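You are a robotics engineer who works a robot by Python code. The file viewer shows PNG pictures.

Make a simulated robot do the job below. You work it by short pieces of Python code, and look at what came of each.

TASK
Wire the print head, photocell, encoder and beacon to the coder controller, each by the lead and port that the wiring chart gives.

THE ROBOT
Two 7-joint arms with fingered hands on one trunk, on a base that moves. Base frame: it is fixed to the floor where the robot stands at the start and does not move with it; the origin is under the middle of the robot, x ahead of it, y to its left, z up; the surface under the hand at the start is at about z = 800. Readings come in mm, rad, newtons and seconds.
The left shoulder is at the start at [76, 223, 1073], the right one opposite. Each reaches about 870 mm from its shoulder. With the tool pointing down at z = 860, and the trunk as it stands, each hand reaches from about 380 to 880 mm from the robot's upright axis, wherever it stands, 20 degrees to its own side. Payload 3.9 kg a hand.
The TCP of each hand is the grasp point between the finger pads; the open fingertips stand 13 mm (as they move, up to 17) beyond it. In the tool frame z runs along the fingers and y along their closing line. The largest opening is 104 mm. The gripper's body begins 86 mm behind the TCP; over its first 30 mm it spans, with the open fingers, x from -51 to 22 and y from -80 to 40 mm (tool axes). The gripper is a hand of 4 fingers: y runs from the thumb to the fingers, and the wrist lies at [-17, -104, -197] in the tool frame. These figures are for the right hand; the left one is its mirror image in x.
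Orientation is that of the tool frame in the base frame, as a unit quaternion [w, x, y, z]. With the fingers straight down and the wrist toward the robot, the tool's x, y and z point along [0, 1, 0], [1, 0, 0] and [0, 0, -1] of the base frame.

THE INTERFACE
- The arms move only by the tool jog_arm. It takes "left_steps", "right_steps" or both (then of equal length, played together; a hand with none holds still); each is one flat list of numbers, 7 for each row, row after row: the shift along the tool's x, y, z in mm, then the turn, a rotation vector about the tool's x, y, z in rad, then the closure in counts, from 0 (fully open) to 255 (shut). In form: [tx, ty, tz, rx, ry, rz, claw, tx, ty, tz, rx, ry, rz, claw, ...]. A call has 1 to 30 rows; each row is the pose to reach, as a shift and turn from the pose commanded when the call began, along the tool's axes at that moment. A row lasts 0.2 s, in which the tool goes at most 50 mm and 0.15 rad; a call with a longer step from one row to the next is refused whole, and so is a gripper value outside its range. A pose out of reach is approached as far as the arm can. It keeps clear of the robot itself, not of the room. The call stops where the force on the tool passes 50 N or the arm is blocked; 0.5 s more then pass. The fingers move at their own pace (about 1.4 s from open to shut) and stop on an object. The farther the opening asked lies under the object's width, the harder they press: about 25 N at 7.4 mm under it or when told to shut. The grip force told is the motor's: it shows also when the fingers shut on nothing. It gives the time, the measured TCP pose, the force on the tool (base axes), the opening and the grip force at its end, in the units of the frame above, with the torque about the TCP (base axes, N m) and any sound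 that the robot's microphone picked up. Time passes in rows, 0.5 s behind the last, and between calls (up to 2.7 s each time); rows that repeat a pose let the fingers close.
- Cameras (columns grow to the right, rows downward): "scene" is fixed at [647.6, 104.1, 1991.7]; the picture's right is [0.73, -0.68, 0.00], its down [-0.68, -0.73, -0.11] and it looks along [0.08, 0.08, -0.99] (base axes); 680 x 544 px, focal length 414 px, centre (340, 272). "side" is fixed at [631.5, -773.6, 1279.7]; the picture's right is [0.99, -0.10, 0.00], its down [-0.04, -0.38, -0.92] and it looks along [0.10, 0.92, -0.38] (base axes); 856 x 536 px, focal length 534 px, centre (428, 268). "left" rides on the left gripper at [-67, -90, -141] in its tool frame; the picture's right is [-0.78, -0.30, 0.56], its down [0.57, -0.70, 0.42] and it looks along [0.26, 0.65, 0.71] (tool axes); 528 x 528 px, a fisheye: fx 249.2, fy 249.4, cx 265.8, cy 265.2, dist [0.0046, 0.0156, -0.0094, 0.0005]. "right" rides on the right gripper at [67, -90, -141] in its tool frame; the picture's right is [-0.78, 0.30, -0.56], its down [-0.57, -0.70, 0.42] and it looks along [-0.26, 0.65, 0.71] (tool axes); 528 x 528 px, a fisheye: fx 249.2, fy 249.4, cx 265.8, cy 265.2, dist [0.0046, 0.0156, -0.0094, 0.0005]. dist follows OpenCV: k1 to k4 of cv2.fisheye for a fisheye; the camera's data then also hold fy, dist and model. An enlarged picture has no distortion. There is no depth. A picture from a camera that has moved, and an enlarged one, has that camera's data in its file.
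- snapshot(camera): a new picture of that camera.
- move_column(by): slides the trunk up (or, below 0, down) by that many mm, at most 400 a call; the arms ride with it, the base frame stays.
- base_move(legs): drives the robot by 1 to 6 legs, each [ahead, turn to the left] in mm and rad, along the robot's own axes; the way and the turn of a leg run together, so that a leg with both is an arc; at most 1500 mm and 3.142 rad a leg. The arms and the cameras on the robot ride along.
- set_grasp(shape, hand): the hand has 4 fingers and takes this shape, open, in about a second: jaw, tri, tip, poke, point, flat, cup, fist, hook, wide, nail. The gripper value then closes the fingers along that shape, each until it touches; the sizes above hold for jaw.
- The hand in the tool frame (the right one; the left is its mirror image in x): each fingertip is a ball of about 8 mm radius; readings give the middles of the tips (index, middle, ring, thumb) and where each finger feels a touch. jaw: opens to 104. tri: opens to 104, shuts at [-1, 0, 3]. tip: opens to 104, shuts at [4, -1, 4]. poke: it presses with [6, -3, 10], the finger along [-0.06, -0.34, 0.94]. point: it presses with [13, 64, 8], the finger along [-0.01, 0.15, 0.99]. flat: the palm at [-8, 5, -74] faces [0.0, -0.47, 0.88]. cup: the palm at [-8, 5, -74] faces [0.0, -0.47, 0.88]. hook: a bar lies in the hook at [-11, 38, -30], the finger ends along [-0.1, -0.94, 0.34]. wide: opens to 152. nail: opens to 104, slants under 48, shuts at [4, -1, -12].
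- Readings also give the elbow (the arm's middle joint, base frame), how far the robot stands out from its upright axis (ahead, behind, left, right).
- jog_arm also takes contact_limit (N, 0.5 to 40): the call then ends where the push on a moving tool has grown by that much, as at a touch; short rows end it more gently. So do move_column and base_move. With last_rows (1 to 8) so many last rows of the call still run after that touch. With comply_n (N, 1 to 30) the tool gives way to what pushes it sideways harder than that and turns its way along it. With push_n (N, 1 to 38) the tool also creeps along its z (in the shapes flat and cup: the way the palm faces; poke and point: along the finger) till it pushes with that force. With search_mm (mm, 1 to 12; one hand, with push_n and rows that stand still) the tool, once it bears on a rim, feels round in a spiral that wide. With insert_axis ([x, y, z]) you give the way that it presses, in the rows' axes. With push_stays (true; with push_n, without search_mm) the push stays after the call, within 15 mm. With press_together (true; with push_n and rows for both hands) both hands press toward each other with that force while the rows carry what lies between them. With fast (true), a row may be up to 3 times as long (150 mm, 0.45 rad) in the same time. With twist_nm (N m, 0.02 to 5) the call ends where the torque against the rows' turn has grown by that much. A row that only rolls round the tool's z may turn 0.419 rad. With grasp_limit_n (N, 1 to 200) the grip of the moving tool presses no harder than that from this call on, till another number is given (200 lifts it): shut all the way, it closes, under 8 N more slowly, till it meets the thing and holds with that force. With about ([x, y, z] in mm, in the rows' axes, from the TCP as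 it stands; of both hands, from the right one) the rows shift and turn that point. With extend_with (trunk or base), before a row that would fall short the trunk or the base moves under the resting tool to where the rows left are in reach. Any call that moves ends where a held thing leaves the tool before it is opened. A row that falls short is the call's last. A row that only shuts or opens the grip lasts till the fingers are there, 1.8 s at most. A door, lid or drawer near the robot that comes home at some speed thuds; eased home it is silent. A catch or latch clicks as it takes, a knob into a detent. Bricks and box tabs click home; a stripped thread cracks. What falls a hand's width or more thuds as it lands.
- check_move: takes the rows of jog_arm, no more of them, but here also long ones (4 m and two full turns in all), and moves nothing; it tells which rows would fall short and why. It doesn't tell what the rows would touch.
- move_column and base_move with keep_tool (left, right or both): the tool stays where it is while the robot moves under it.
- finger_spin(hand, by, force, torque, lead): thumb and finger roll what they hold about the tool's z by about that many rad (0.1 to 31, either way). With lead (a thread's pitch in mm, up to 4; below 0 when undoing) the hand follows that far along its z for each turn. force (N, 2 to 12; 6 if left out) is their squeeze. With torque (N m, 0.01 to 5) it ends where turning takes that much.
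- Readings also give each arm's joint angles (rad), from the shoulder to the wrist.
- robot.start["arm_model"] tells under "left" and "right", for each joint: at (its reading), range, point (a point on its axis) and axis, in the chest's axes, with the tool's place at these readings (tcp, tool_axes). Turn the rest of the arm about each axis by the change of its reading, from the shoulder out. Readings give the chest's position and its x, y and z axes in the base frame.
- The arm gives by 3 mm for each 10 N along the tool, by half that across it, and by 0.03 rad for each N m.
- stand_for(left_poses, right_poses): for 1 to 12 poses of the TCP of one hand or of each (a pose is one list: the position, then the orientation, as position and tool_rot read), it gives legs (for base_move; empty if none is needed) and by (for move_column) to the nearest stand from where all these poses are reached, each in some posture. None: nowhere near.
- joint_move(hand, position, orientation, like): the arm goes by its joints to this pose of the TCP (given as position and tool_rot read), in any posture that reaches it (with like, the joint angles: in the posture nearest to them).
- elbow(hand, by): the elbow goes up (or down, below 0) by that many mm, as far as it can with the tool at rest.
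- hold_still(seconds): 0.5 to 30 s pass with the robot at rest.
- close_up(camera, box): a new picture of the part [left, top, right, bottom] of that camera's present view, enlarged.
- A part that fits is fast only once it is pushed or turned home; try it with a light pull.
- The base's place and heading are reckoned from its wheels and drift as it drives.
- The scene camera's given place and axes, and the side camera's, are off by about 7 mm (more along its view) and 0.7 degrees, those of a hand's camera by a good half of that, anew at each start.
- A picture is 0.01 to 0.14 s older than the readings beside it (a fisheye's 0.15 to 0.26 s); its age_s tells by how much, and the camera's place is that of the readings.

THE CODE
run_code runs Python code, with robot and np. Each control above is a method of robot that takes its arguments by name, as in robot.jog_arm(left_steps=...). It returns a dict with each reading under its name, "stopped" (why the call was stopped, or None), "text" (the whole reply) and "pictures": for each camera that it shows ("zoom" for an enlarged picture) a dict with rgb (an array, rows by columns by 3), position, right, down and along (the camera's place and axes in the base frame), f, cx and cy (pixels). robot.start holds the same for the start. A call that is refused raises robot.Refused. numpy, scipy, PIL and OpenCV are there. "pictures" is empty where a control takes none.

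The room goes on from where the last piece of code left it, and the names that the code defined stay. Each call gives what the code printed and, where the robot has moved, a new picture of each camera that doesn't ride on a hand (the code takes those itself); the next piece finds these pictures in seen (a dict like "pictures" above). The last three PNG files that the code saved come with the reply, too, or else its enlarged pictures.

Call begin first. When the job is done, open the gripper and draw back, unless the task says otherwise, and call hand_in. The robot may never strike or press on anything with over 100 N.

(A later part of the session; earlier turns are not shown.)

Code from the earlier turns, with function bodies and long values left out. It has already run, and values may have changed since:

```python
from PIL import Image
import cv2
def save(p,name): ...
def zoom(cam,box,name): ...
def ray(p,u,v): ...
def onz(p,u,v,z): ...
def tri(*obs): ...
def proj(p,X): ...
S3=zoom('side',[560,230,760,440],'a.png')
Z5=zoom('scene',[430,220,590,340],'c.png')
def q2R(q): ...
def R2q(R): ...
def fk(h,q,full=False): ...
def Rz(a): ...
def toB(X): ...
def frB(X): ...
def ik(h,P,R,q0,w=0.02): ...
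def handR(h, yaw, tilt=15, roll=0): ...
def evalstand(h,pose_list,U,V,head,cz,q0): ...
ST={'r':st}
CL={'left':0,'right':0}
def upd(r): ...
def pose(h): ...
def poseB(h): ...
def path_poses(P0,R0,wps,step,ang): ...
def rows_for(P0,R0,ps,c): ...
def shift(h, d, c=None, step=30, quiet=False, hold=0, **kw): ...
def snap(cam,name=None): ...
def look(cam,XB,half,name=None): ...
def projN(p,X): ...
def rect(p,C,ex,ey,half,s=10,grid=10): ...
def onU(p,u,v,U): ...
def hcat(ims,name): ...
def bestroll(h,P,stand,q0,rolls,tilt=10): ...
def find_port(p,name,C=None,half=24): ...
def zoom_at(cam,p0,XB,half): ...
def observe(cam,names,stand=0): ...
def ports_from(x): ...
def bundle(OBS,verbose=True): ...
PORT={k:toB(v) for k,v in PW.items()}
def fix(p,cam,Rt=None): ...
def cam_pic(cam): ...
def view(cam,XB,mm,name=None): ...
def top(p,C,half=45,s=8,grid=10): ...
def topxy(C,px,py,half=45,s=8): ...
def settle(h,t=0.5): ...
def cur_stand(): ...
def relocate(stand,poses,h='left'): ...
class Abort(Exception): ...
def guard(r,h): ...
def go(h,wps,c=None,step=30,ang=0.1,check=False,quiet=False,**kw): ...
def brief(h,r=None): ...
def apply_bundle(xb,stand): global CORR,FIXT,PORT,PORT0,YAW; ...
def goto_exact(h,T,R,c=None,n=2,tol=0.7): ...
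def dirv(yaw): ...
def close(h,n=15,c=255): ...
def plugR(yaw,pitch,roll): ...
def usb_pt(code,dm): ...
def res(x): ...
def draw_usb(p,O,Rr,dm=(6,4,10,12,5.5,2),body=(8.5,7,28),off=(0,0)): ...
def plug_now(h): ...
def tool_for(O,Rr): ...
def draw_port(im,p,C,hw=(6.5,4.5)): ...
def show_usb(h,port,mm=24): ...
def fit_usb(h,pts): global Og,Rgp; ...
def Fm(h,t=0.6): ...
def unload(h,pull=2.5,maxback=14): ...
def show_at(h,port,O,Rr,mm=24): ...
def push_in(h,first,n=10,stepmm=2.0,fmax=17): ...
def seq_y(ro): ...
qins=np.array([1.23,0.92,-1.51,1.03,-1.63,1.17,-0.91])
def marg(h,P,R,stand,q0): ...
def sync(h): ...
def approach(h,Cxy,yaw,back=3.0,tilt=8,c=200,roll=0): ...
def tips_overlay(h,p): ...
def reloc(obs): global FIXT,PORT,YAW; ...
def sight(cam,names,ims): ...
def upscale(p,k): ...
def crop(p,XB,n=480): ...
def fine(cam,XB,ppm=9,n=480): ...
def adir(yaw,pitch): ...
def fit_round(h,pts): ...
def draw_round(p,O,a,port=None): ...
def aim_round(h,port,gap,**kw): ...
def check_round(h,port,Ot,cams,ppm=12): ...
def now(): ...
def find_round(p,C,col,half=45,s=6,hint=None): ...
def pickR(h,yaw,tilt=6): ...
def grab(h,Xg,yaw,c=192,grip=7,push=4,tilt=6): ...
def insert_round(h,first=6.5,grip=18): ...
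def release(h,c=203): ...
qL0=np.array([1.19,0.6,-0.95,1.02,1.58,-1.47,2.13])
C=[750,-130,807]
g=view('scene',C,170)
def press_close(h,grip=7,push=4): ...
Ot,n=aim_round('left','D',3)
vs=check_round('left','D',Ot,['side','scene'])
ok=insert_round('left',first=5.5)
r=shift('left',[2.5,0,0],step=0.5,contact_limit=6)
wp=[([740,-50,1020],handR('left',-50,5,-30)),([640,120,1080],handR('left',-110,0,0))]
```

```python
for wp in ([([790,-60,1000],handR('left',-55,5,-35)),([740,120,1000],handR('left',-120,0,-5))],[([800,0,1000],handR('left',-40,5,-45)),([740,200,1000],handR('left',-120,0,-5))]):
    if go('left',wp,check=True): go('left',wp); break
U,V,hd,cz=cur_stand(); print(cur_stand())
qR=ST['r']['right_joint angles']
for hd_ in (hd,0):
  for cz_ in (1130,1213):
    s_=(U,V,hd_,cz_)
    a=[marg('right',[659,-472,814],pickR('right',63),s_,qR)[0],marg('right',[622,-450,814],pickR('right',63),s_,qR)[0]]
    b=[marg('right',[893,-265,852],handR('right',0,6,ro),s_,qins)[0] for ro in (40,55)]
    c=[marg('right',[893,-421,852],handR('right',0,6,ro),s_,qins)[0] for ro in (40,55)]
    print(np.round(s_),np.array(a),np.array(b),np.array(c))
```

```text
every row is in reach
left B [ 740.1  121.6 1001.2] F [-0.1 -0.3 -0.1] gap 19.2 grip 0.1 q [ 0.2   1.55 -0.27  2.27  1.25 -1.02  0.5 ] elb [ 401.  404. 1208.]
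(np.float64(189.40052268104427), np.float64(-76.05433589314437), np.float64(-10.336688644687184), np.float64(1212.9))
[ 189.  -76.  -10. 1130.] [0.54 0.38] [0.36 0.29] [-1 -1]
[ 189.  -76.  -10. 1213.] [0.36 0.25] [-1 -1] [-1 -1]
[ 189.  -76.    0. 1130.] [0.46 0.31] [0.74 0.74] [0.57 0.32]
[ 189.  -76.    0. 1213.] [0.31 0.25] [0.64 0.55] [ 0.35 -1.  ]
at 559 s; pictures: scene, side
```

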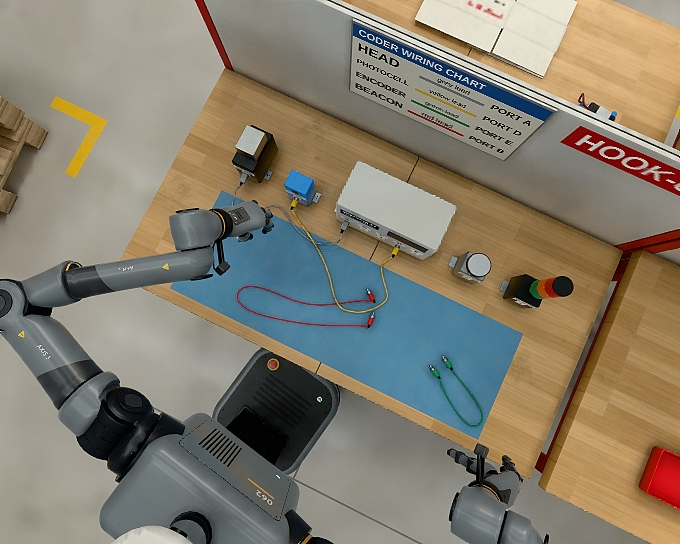

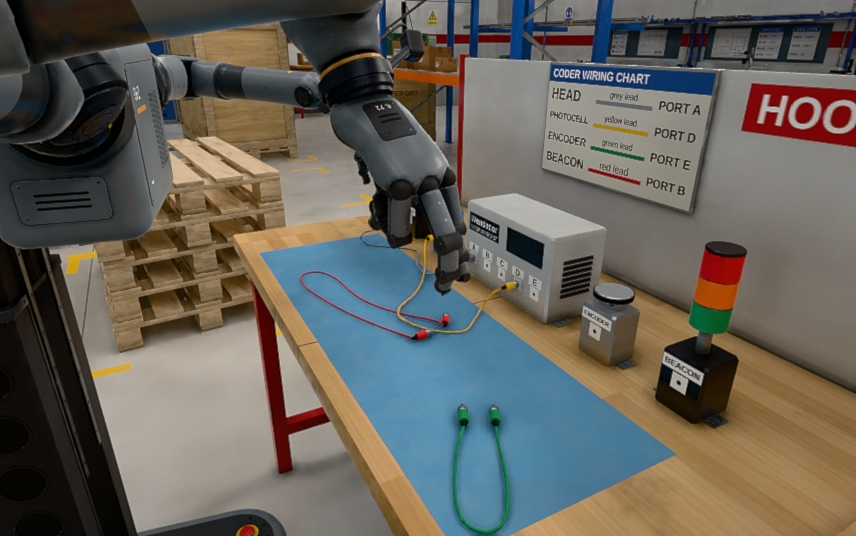

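```python
fS3=fix(S3,'side'); fZ5=fix(Z5,'scene')
print('tower top',toB(tri((fS3,597,48),(fZ5,566,299))[0]),'enc top',toB(tri((fS3,310,158),(fZ5,209,208))[0]))
qg=np.array([1.2,1.0,-1.4,2.0,-2.2,1.1,-1.5]); qLo=np.array([0.8,0.7,-0.85,1.6,1.6,-0.8,-0.7])
for U,V,hd in [(200,-200,5),(200,-300,0),(200,-300,12),(200,-380,5),(160,-300,12),(240,-300,0)]:
  for cz in (1200,):
    s_=(U,V,hd,cz)
    a=[marg('right',p_,pickR('right',y_),s_,qg)[0] for p_,y_ in [([659,-472,814],63),([622,-450,814],63),([745,-200,814],45),([672,-231,814],0)]]
    b=[marg('right',[893,v_,852],handR('right',0,6,55),s_,qins)[0] for v_ in (-108,-265,-421,-582)]
    c=[marg('left',[893,v_,852],handR('left',0,6,-55),s_,qL0)[0] for v_ in (-100,-255,-411,-572)]
    d=[marg('left',[785,v_,915],handR('left',-150,0,20),s_,qLo)[0] for v_ in (-50,-200,-350)]
    print(s_,'pickR',np.array(a),'insR',np.array(b),'insL',np.array(c),'obs',np.array(d))
```

```text
tower top [ 935.03 -576.38 1040.12] enc top [ 928.66 -415.66  913.24]
(200, -200, 5, 1200) pickR [0.18 0.11 0.63 0.47] insR [0.56 0.85 0.79 0.23] insL [ 0.8   0.52 -1.   -1.  ] obs [0.7  0.71 0.78]
(200, -300, 0, 1200) pickR [0.27 0.3  0.45 0.35] insR [-1.    0.52  0.73  0.52] insL [ 0.8   0.68  0.52 -1.  ] obs [0.76 0.6  0.68]
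(200, -300, 12, 1200) pickR [0.18 0.15 0.63 0.41] insR [0.4  0.92 0.97 0.83] insL [ 0.57  0.47 -1.   -1.  ] obs [0.92 0.79 0.85]
(200, -380, 5, 1200) pickR [0.43 0.39 0.29 0.16] insR [-1.    0.46  0.83  0.82] insL [ 0.72  0.79  0.6  -1.  ] obs [0.8  0.73 0.69]
(160, -300, 12, 1200) pickR [0.24 0.22 0.65 0.39] insR [-1.    0.62  0.75  0.49] insL [-1 -1 -1 -1] obs [0.89 0.95 0.78]
(240, -300, 0, 1200) pickR [0.23 0.2  0.46 0.37] insR [0.16 0.86 0.95 0.85] insL [ 0.83  0.57  0.44 -1.  ] obs [0.6  0.45 0.54]
at 559 s; pictures: none, as the robot has not moved
```

```python
wp=[([660,130,1080],handR('left',-120,0,-5))]
if go('left',wp,check=True): go('left',wp)
wp=[([600,-380,1100],handR('right',40,0,0))]
if go('right',wp,check=True): go('right',wp)
print(ST['r']['stands out'])
U,V,hd,cz=cur_stand(); tgt=np.array([220,-310]); d=tgt-[U,V]; a1=np.degrees(np.arctan2(d[1],d[0]))
r=upd(robot.base_move(legs=[[0,float(np.radians(a1-hd))],[float(np.linalg.norm(d)),0]])); print(r['stopped'],cur_stand()); guard(r,'left'); guard(r,'right')
r=upd(robot.base_move(legs=[[0,float(np.radians(5-cur_stand()[2]))]])); print(r['stopped'],cur_stand()); guard(r,'left'); guard(r,'right')
brief('left'); brief('right')
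```

```text
every row is in reach
left B [ 660.2  129.6 1078.7] F [-0.6  0.   0.6] gap 19.2 grip 0.1 q [-0.32  1.48  0.53  2.5   1.45 -1.25  0.48] elb [ 338.  416. 1200.]
every row is in reach
right B [ 601.4 -378.4 1099.3] F [ 0.2  0.5 -0.4] gap 102.9 grip 0.0 q [ 2.19  1.53 -1.94  2.21 -1.76  1.46 -1.41] elb [ 298. -552. 1380.]
[523.0, 243.0, 582.0, 525.0]
None (np.float64(215.3994151656144), np.float64(-315.10350989208496), np.float64(-83.32184734603916), np.float64(1214.1))
None (np.float64(215.8827898049982), np.float64(-314.4354163671944), np.float64(6.0398247986300895), np.float64(1215.0))
left B [ 610.5   17.6 1078.7] F [0.2 0.5 1.5] gap 19.2 grip 0.1 q [-0.31  1.48  0.52  2.5   1.45 -1.26  0.48] elb [ 220.  204. 1200.]
right B [ 696.2 -485.8 1098.9] F [ 0.4  0.6 -0.4] gap 102.9 grip 0.1 q [ 2.19  1.54 -1.94  2.22 -1.76  1.46 -1.41] elb [ 454. -737. 1381.]
at 572 s; pictures: scene, side
```

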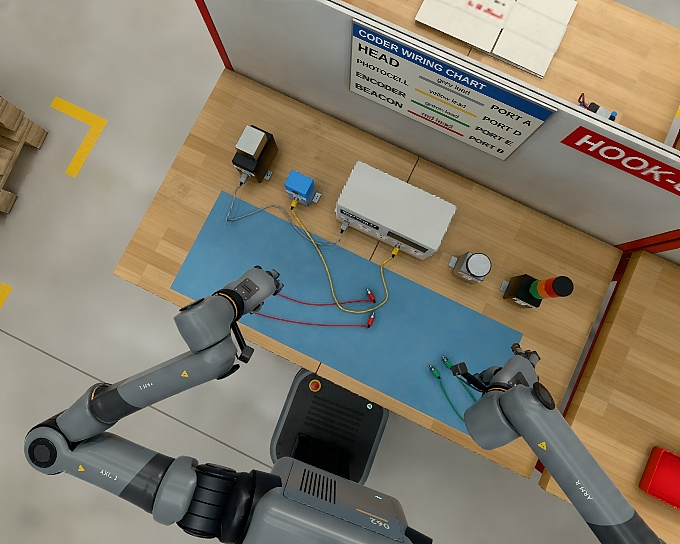

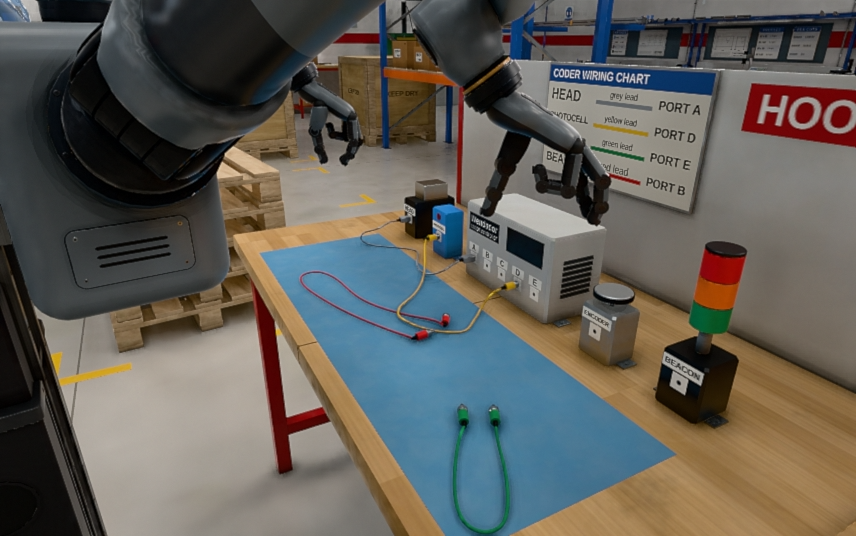

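```python
ims=[]
wp=[([730,-100,950],handR('left',-105,0,0))]
assert go('left',wp,check=True); go('left',wp)
ob=sight('left',['B','C','E','enc','bea'],ims)
wp=[([785,-195,925],handR('left',-148,0,20))]
assert go('left',wp,check=True); go('left',wp)
ob+=sight('left',['enc','bea'],ims)
wp=[([730,-520,930],handR('right',60,0,0))]
assert go('right',wp,check=True); go('right',wp,c=198)
ob+=sight('right',['E','enc','bea'],ims)
hcat(ims,'a.png'); reloc(ob)
X0,yw0,im0=find_round(view('scene',[659,-472,807],60),[659,-472,807],'green',hint=63) if False else (np.array([662,-470,807.]),63,None)
wp=[(X0-dirv(yw0)*25+[0,0,68],pickR('right',yw0))]
assert go('right',wp+[(X0+[0,0,5],pickR('right',yw0))],check=True); go('right',wp)
X1,yw1,im1=find_round(view('right',X0,60),X0,'green',hint=yw0); hcat([im1],'b.png')
```

```text
every row is in reach
left B [730.4 -97.5 950.8] F [-0.3 -0.3 -0.1] gap 19.2 grip 0.1 q [ 0.53  1.16 -0.74  2.24  0.75 -1.12  0.78] elb [ 368.  175. 1119.]
['C', 'E', 'enc', 'bea']
every row is in reach
left B [ 784.8 -198.7  923.6] F [ 0.2 -0.1 -0.6] gap 19.2 grip 0.1 q [ 0.68  1.   -0.87  1.92  1.45 -0.59 -0.35] elb [ 414.  143. 1105.]
['enc', 'bea']
every row is in reach
right B [ 728.4 -519.7  931.3] F [ 0.   0.  -0.4] gap 23.8 grip 0.2 q [ 1.84  1.38 -2.09  2.13 -2.16  1.14 -1.21] elb [ 505. -722. 1339.]
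['enc', 'bea']
shift [-2.66  2.89 -7.44] rms 0.79 max 1.87
every row is in reach
right B [ 651.6 -492.6  874.9] F [-0.5 -0.4 -0.1] gap 25.0 grip 0.0 q [ 1.69  1.3  -2.13  2.37 -2.52  1.22 -0.8 ] elb [ 527. -716. 1307.]
plug [ 660.  -470.3  807. ] 61.7 size 14.9 20.3 t 580.1
at 580 s; pictures: scene, side, a.png, b.png
```

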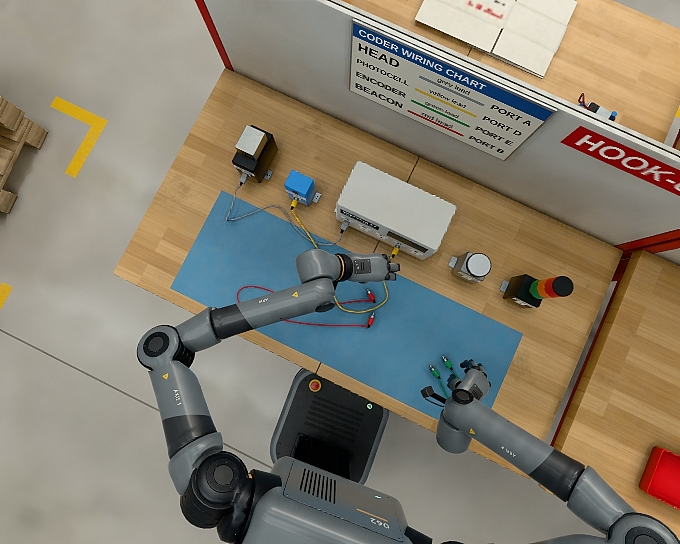

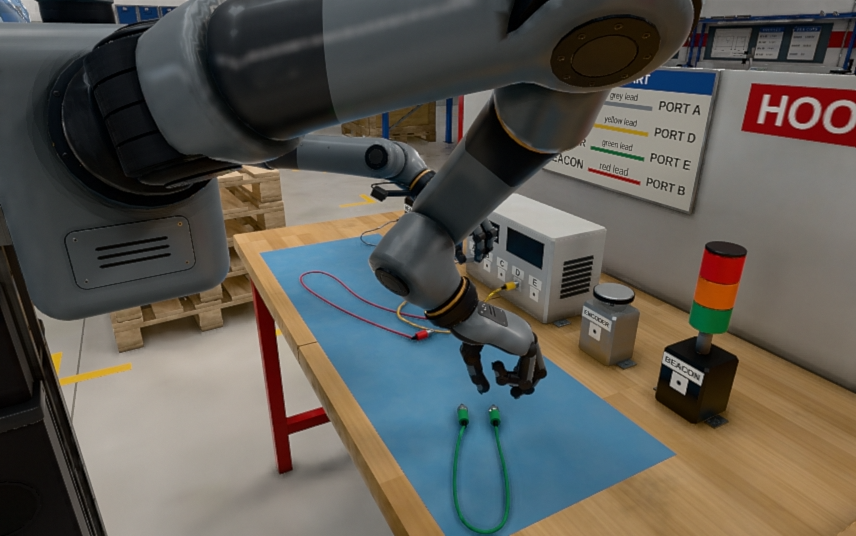

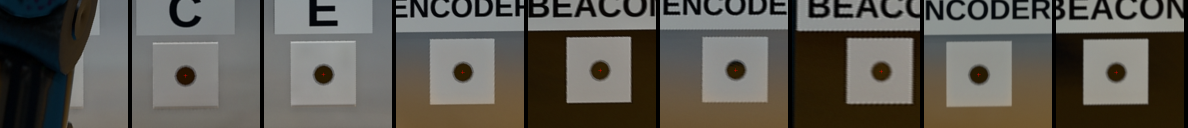

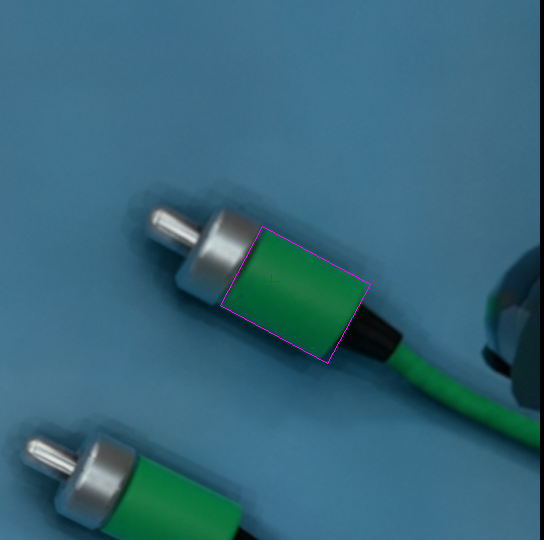

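```python
def down_around(h,X,yaw,back=3.0,c=198):
    Rp=pickR(h,yaw); T=X-dirv(yaw)*back
    sync(h); go(h,[([T[0],T[1],832],Rp)],step=12,quiet=True,c=c)
    sync(h); r=go(h,[([T[0],T[1],820],Rp)],step=3,contact_limit=3,quiet=True); assert not r['stopped']
    P,R=sync(h); r=shift(h,[T[0]-P[0],T[1]-P[1],-9],step=1,contact_limit=1.5,quiet=True); guard(r,h)
    P,R=sync(h); print('err',(P-T).round(1)); assert P[2]<816
    v=view(h,P,45); return np.hstack([cv2.resize(v['rgb'],(480,480)),top(v,[P[0],P[1],807],30,8)])
im=down_around('right',X1,yw1)
press_close('right')
r=shift('right',[0,0,16],step=4); assert not r['stopped']
sync('right')
wp=[([690,-455,880],handR('right',55,6,5)),([790,-430,885],handR('right',15,6,35)),([845,-420,860],handR('right',0,6,55))]
assert go('right',wp+[([895,-420,853],handR('right',0,6,55))],check=True)
go('right',wp,step=18,ang=0.1)
P,R=sync('right'); N0=P+[14,3,-4]
vs=[fine(c,N0) for c in('right','left','scene')]
Image.fromarray(im).save('a.png'); hcat([p['rgb'] for p in vs[:1]],'b.png'); hcat([p['rgb'] for p in vs[1:]],'c.png')
```

```text
right B [ 658.8 -473.8  814.1] F [-0.2 -0.5  1. ] gap 22.5 grip 0.0 q [ 1.51  1.08 -2.08  2.2  -2.59  1.25 -0.67] elb [ 571. -678. 1259.]
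    ["stopped in row 7 (right hand): the force on the tool changed by as much as was asked; the commanded pose now lies on the row's line, as far along as the tool got", 'right_touch: [-, -, -, [-4.3, -22.7, 13.3]]']
err [ 0.  -0.5  7.1]
right B [ 659.3 -472.6  813.1] F [0.  0.6 4. ] gap 22.7 grip 0.0 q [ 1.51  1.08 -2.07  2.2  -2.59  1.25 -0.67] elb [ 571. -678. 1259.]
    ['right_touch: [-, -, -, [-2.4, -22.9, 13.3]]']
right B [ 659.1 -472.9  812.7] F [ 0.7 -0.7  4.3] gap 9.8 grip 7.4 q [ 1.51  1.08 -2.08  2.2  -2.6   1.25 -0.67] elb [ 570. -681. 1259.]
    ['right_touch: [[7.7, 7.7, 4.3], [-10.4, 6.9, 5.3], -, [-1.2, -10.3, 6.9]]']
[[7.4, 13.6, 3.2], [-11.2, 12.2, 4.3], [-29.5, -5.7, -63.0], [0.4, -13.7, 2.3]] 587.8
right B [ 659.6 -471.8  827.3] F [-0.5 -0.8 -0.5] gap 9.4 grip 6.9 q [ 1.55  1.11 -2.07  2.24 -2.57  1.26 -0.69] elb [ 562. -686. 1272.]
    ['right_touch: [[8.3, 6.7, 4.8], [-10.4, 6.0, 4.1], -, [-0.4, -6.8, 3.8]]']
every row is in reach
right B [ 843.3 -420.1  860. ] F [-0.  -0.9 -1.1] gap 9.3 grip 7.0 q [ 1.21  1.1  -1.64  1.31 -1.14  0.83 -1.14] elb [ 557. -701. 1207.]
    ['right_touch: [[7.4, 6.7, 4.5], [-10.7, 6.8, 4.2], -, [-1.0, -7.0, 3.5]]']
at 595 s; pictures: scene, side, a.png, b.png, c.png
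```

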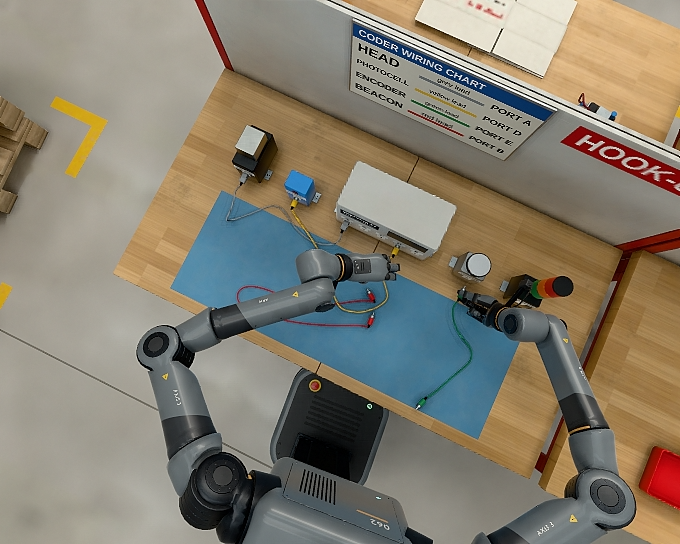

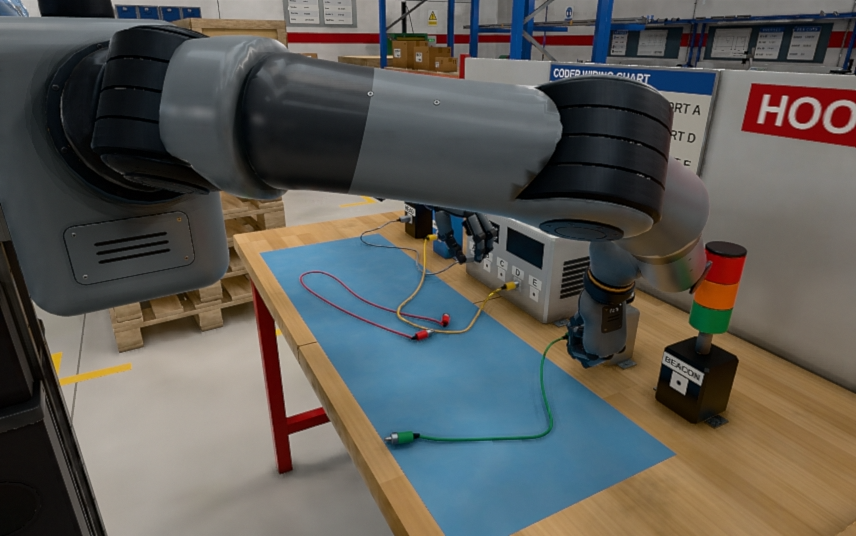

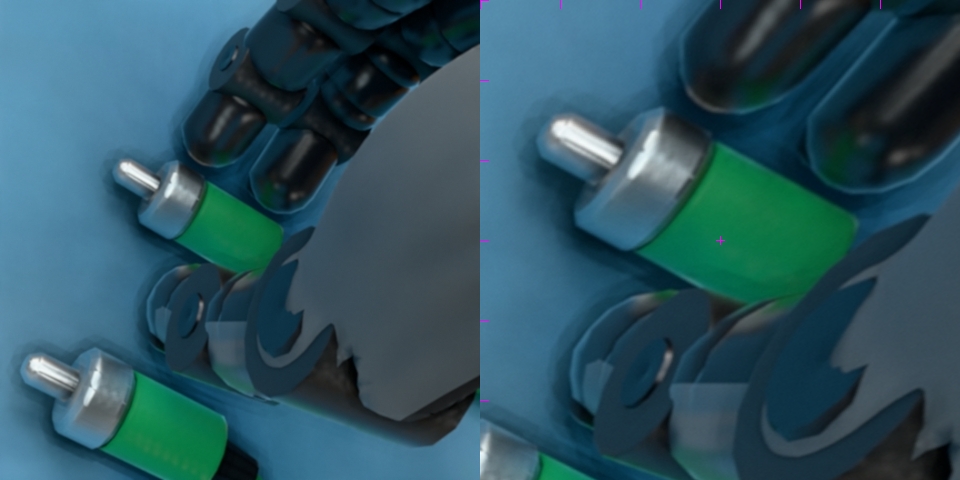

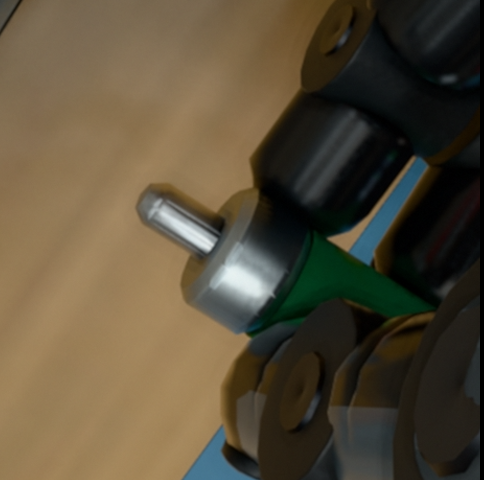

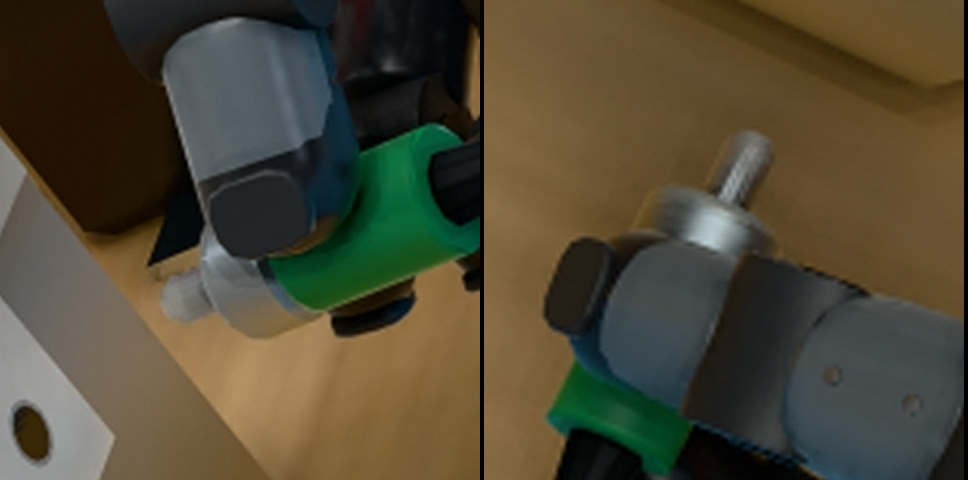

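```python
G0,gy,gi0=find_round(view('scene',[525,-460,807],70),[525,-460,807],'green',hint=165); tg=now()
x=fit_round('right',[(vs[0],dict(t=(159,206),b=(210,237),x=(223,251))),(vs[1],dict(t=(185,298),r=(451,188))),(vs[2],dict(t=(266,153),b=(241,200),r=(125,442)))])
Ot,n=aim_round('right','enc',3)
r=ST['r']; pts=fk('right',r['right_joint angles'],True)[2]; Ax=np.array(r['chest axes']).T
print([toB(Ax@p+r['chest position']).round() for p in pts[3:]])
vs=check_round('right','enc',Ot,['left','scene'])
G1,gy,gi1=find_round(view('scene',G0,70),G0,'green',hint=gy); print((G1-G0)/(now()-tg)); hcat([gi0,gi1],'c.png')
```

```text
plug [ 508.8 -481.2  807. ] 175.8 size 19.8 14.4 t 593.7
fit [ 861.14 -416.16  855.68   -1.31   -0.87   -0.22    1.63    0.57    0.08    0.49   -0.46] 14.4
in tool (array([16.12,  3.16,  9.18]), array([0.99, 0.02, 0.1 ]))
camera at end [ 928. -486. 1014.]
every row is in reach
right B [ 862.8 -417.5  852.5] F [ 0.3 -0.2  0.2] gap 9.3 grip 7.5 q [ 1.19  1.02 -1.62  1.19 -1.11  0.86 -1.23] elb [ 566. -683. 1195.]
    ['right_touch: [[8.3, 7.2, 5.0], [-11.3, 5.7, 4.6], -, [0.1, -6.6, 4.2]]']
[array([ 565., -685., 1196.]), array([ 665., -667., 1146.]), array([ 826., -518., 1050.]), array([ 831., -501.,  998.])]
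plug [ 500.5 -492.9  807. ] 187.4 size 14.1 19.9 t 599.7
[-1.38 -1.94  0.  ]
at 600 s; pictures: scene, side, a.png, b.png, c.png
```

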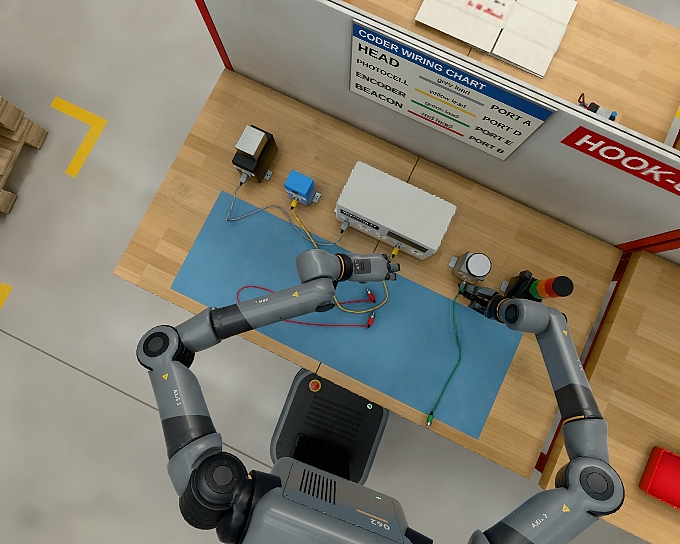

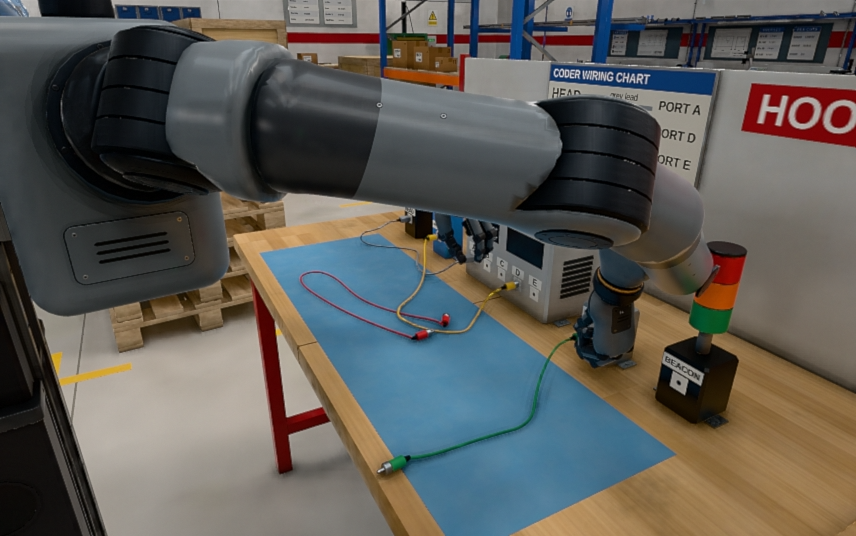

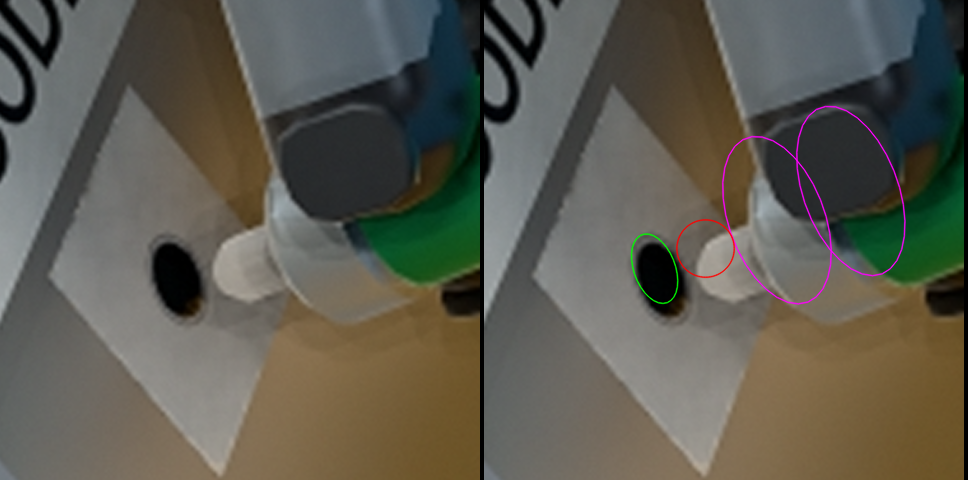

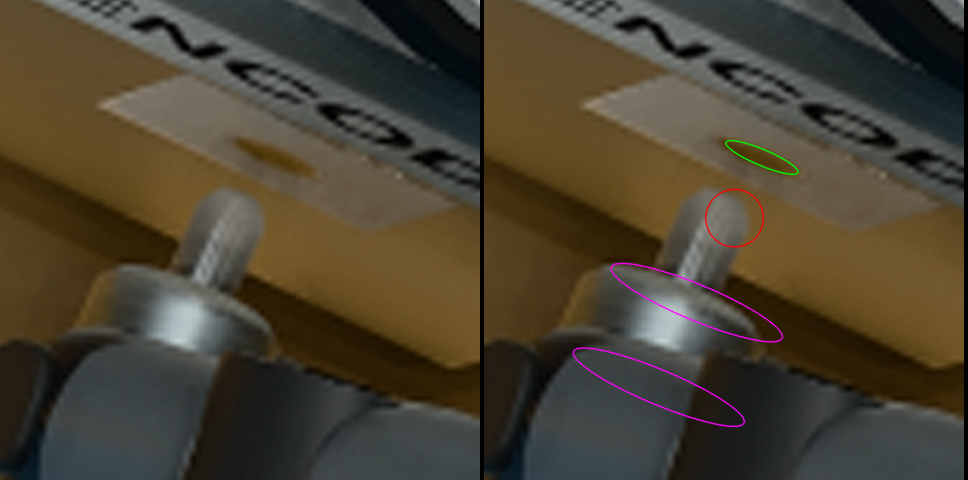

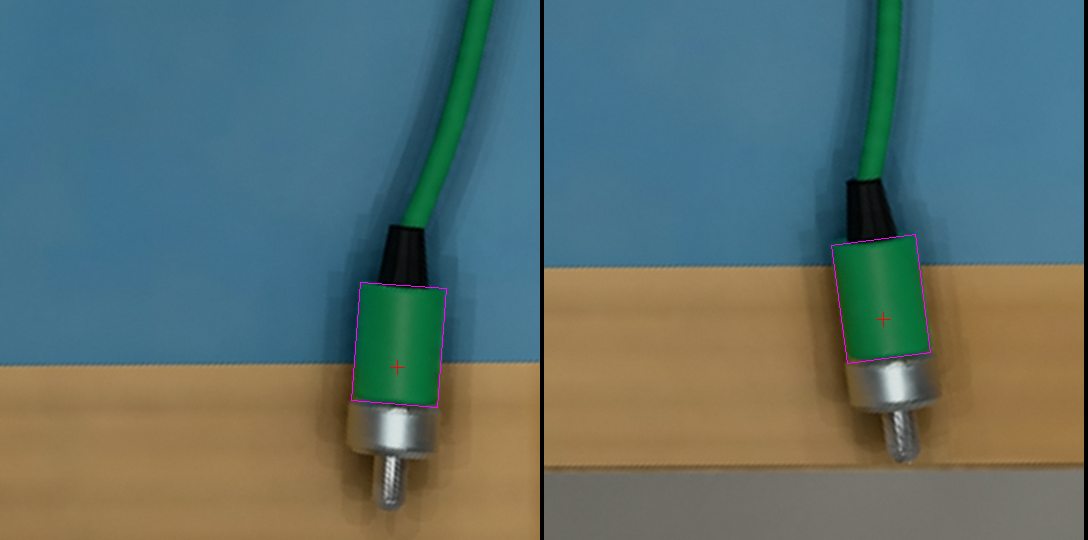

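```python
yw=-170; Xp=np.array([494,-499,807.])
wp=[([640,-380,930],handR('left',-165,6,5)),(Xp-dirv(yw)*25+[0,0,68],pickR('left',yw))]
if go('left',wp+[(Xp+[0,0,5],pickR('left',yw))],check=True):
    X0,yw0,im0=find_round(view('scene',G1,70),G1,'green',hint=yw); t0=now()
    go('left',wp,c=192,step=45,ang=0.14)
    X1,yw1,im1=find_round(view('left',Xp,55),Xp,'green',hint=yw0); t1=now()
    upd(robot.hold_still(seconds=0.6))
    X2,yw2,im2=find_round(view('left',X1,55),X1,'green',hint=yw1); t2=now()
    vel=(X2-X1)/(t2-t1); print('vel',vel,(X1-X0)/(t1-t0))
    if np.linalg.norm(vel)<0.4: vel=vel*0
    ok=grab('left',X2+vel*3.5-dirv(yw2)*3,yw2)
    P,R=sync('left'); va=view('left',P,35)
    if ok and ST['r']['left_finger_gap']>7:
        r=shift('left',[0,0,16],step=4)
        if not r['stopped']: shift('left',[70,30,20],step=14)
    P,R=sync('left'); vb=view('left',P,35)
    hcat([im1,im2],'a.png'); hcat([va['rgb'],vb['rgb']],'b.png'); brief('right')
```

```text
every row is in reach
plug [ 500.5 -492.8  807. ] -172.5 size 14.1 19.9 t 599.7
left B [ 521.  -496.1  872.9] F [-0.2  1.3  0.7] gap 23.2 grip 0.1 q [ 0.83  0.31 -1.39  2.02  0.73 -1.01  0.35] elb [ 488.  -33. 1032.]
plug [ 495.  -502.1  807. ] -160.5 size 14.7 19.8 t 602.1
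plug [ 498.4 -500.6  807. ] -160.3 size 14.8 19.8 t 602.7
vel [5.75 2.48 0.  ] [-2.32 -3.86  0.  ]
left B [ 519.7 -492.   813.9] F [0.7 0.6 1.8] gap 26.4 grip 0.1 q [ 0.67  0.29 -1.47  1.93  0.47 -0.94  0.48] elb [453. -31. 998.]
    ['left_touch: [-, -, -, [6.1, -23.3, 11.7]]']
left B [ 518.8 -492.8  813. ] F [ 1.4 -0.3  2.6] gap 0.0 grip 5.4 q [ 0.67  0.29 -1.47  1.93  0.47 -0.94  0.48] elb [452. -30. 996.]
    ['left_touch: [[-10.0, 3.0, 6.0], [15.9, 1.7, 12.4], -, [-1.7, -6.7, 6.6]]']
[[-7.5, 7.3, 4.7], [11.3, 2.9, 3.3], [30.0, -6.5, -57.1], [-0.7, -11.1, 3.1]] 609.1
right B [ 864.4 -417.4  853.3] F [ 0.2 -0.2 -0.8] gap 9.1 grip 6.8 q [ 1.19  1.02 -1.62  1.18 -1.11  0.86 -1.23] elb [ 566. -683. 1195.]
    ['right_touch: [[8.0, 7.1, 5.5], [-11.0, 6.4, 3.6], -, [0.2, -7.5, 3.8]]']
at 609 s; pictures: scene, side, a.png, b.png
```

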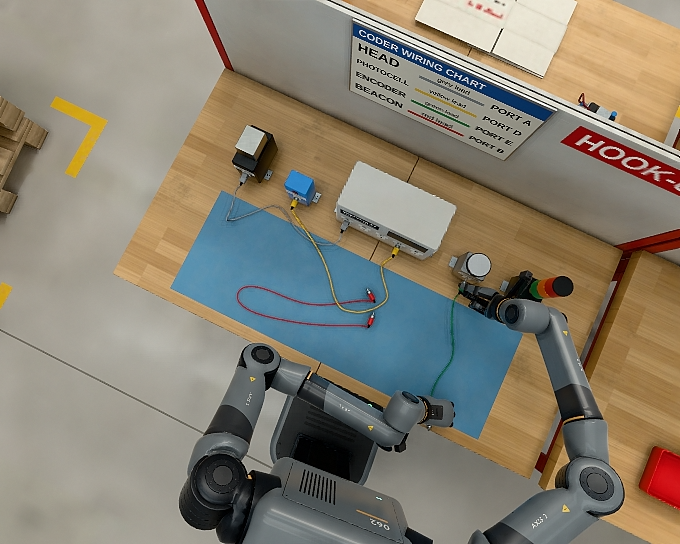

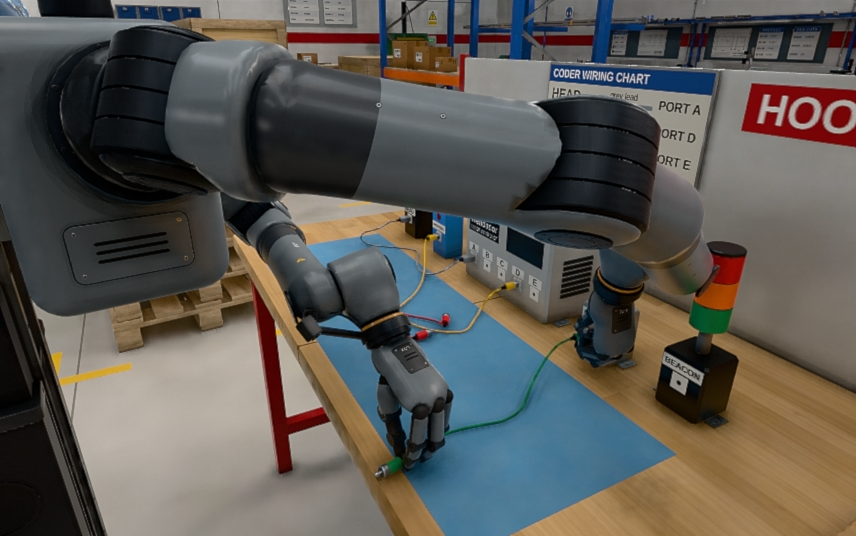

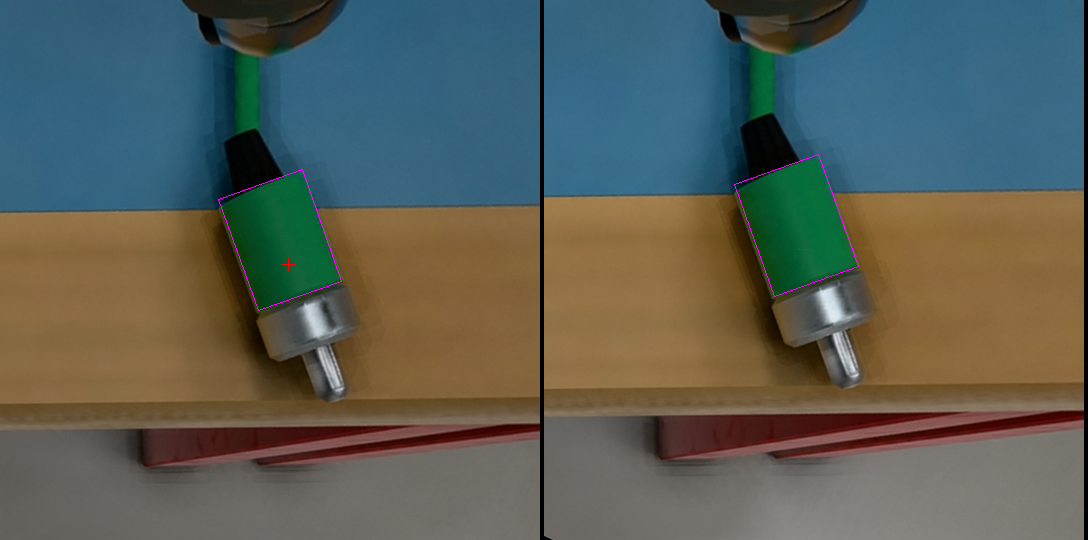

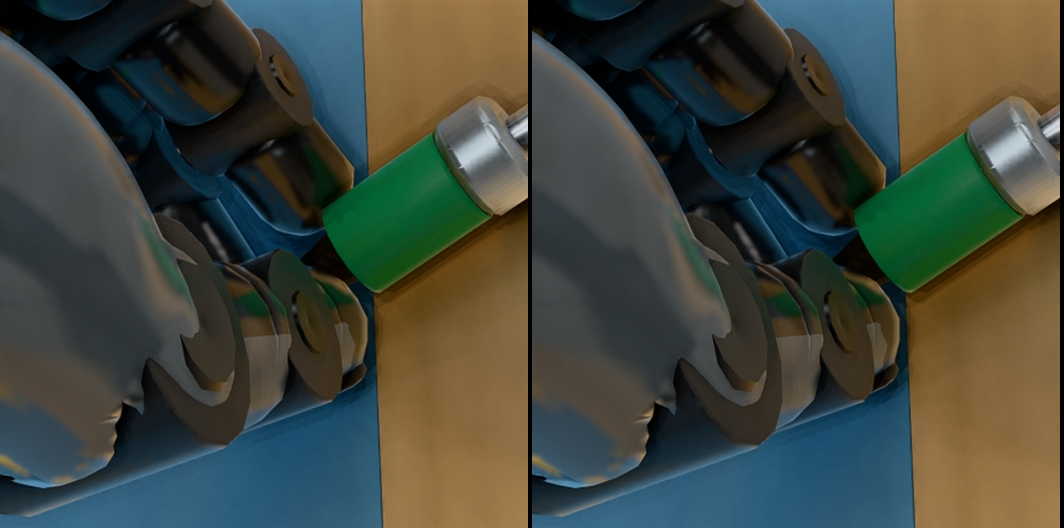

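```python
import inspect
brief('left'); brief('right')
print(CL, now())
```

```text
left B [ 518.6 -492.8  812.5] F [ 1.4 -0.3  2.6] gap 0.0 grip 5.4 q [ 0.67  0.29 -1.47  1.93  0.47 -0.94  0.48] elb [452. -30. 996.]
    ['left_touch: [[-10.0, 3.0, 6.0], [15.9, 1.7, 12.4], -, [-1.7, -6.7, 6.6]]']
right B [ 864.4 -417.4  853.3] F [ 0.2 -0.2 -0.8] gap 9.1 grip 6.8 q [ 1.19  1.02 -1.62  1.18 -1.11  0.86 -1.23] elb [ 566. -683. 1195.]
    ['right_touch: [[8.0, 7.1, 5.5], [-11.0, 6.4, 3.6], -, [0.2, -7.5, 3.8]]']
{'left': 255, 'right': 255} 609.1
at 609 s; pictures: none, as the robot has not moved
```

```python
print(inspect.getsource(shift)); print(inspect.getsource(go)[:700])
P,R=sync('left'); print(P, R.round(2))
v=view('left',[500,-498,807],70)
a=np.hstack([cv2.resize(v['rgb'],(480,480)),top(v,[500,-498,807],60,4)])
Image.fromarray(a).save('a.png')
s=view('scene',[600,-430,807],220); Image.fromarray(top(s,[680,-430,804],230,1.6)).save('b.png')
s=view('side',[540,-480,807],130); save(s,'c.png')
```

```text
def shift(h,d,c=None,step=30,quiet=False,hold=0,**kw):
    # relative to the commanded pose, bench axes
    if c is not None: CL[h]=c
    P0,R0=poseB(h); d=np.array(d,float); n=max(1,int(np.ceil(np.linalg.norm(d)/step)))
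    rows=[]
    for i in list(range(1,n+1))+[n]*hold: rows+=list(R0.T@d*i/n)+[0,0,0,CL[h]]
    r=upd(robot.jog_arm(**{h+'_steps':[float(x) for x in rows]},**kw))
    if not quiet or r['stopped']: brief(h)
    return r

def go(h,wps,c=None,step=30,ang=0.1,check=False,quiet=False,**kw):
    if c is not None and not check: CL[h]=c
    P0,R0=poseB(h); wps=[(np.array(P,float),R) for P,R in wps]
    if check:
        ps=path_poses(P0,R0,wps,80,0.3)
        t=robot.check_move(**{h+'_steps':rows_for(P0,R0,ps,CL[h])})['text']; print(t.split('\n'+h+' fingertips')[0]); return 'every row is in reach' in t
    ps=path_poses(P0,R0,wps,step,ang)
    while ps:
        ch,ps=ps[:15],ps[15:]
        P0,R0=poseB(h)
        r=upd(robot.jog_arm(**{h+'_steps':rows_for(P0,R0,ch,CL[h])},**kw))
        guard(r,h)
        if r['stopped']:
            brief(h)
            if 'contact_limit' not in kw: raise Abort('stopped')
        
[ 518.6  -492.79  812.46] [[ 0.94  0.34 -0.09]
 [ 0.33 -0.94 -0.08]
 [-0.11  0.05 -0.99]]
at 609 s; pictures: a.png, b.png, c.png
```

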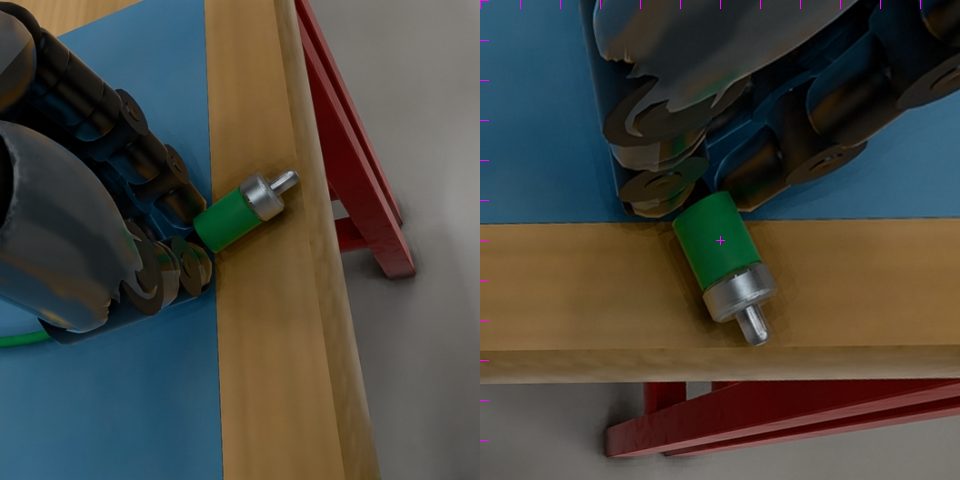

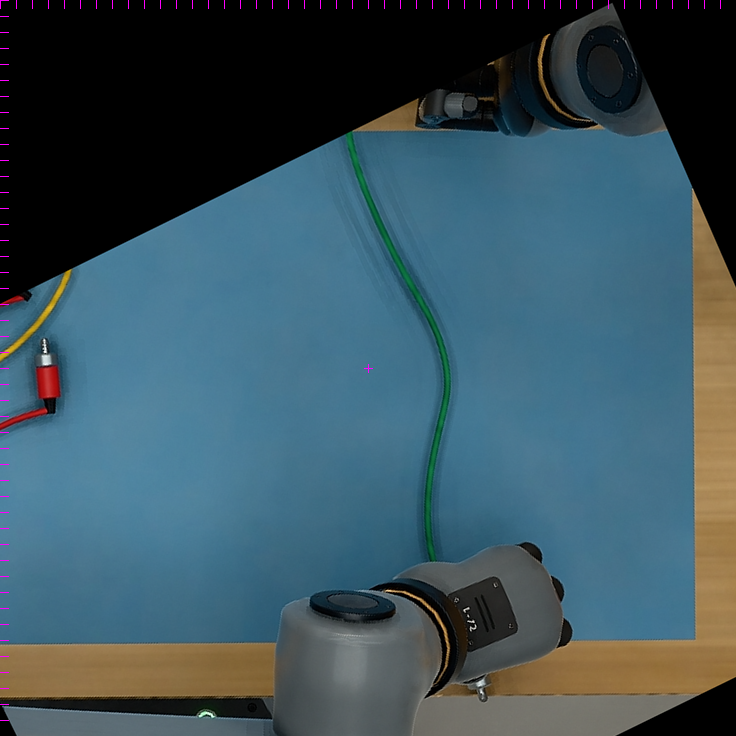

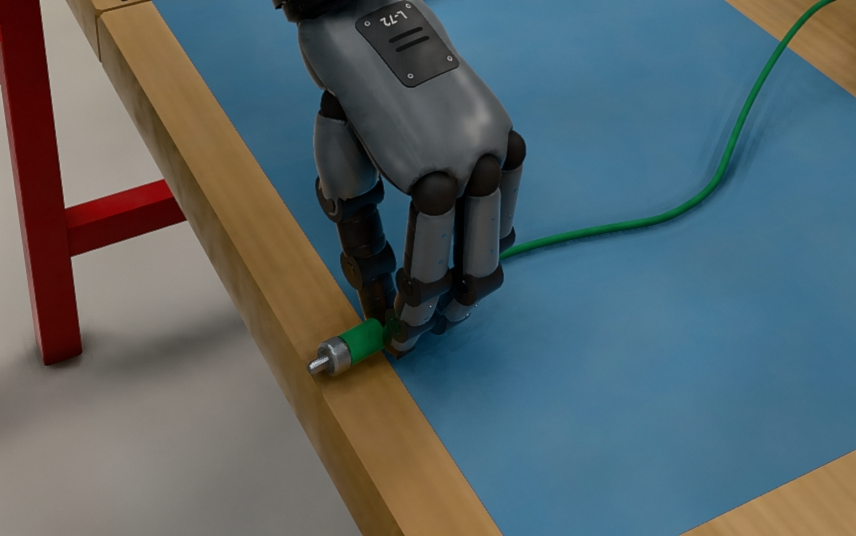

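```python
r=shift('left',[0,0,0.8],step=1,quiet=True)
r=shift('left',[60,12,0],step=4,contact_limit=6); guard(r,'left')
settle('left',0.6)
P,R=sync('left'); print(P)
v=view('left',P+[-15,-5,-5],70)
a=np.hstack([cv2.resize(v['rgb'],(480,480)),top(v,[P[0]-15,P[1]-5,807],60,4)])
Image.fromarray(a).save('a.png')
s=view('side',[600,-470,807],170); save(s,'c.png')
brief('right')
```

```text
left B [ 580.7 -479.2  813.9] F [-0.7 -0.2  2.2] gap 0.0 grip 3.6 q [ 0.76  0.32 -1.4   1.83  0.65 -0.87  0.36] elb [ 474.  -26. 1021.]
    ['left_touch: [[-5.5, -0.1, 5.9], -, -, -]']
[ 580.61 -478.44  813.88]
right B [ 864.4 -417.4  853.3] F [-0.1 -0.4 -0.1] gap 8.0 grip 6.5 q [ 1.19  1.02 -1.62  1.18 -1.11  0.86 -1.23] elb [ 566. -683. 1195.]
    ['right_touch: [[7.9, 7.0, 5.4], [-10.7, 5.8, 4.8], -, [-0.7, -6.7, 4.3]]']
at 614 s; pictures: scene, side, a.png, c.png
```

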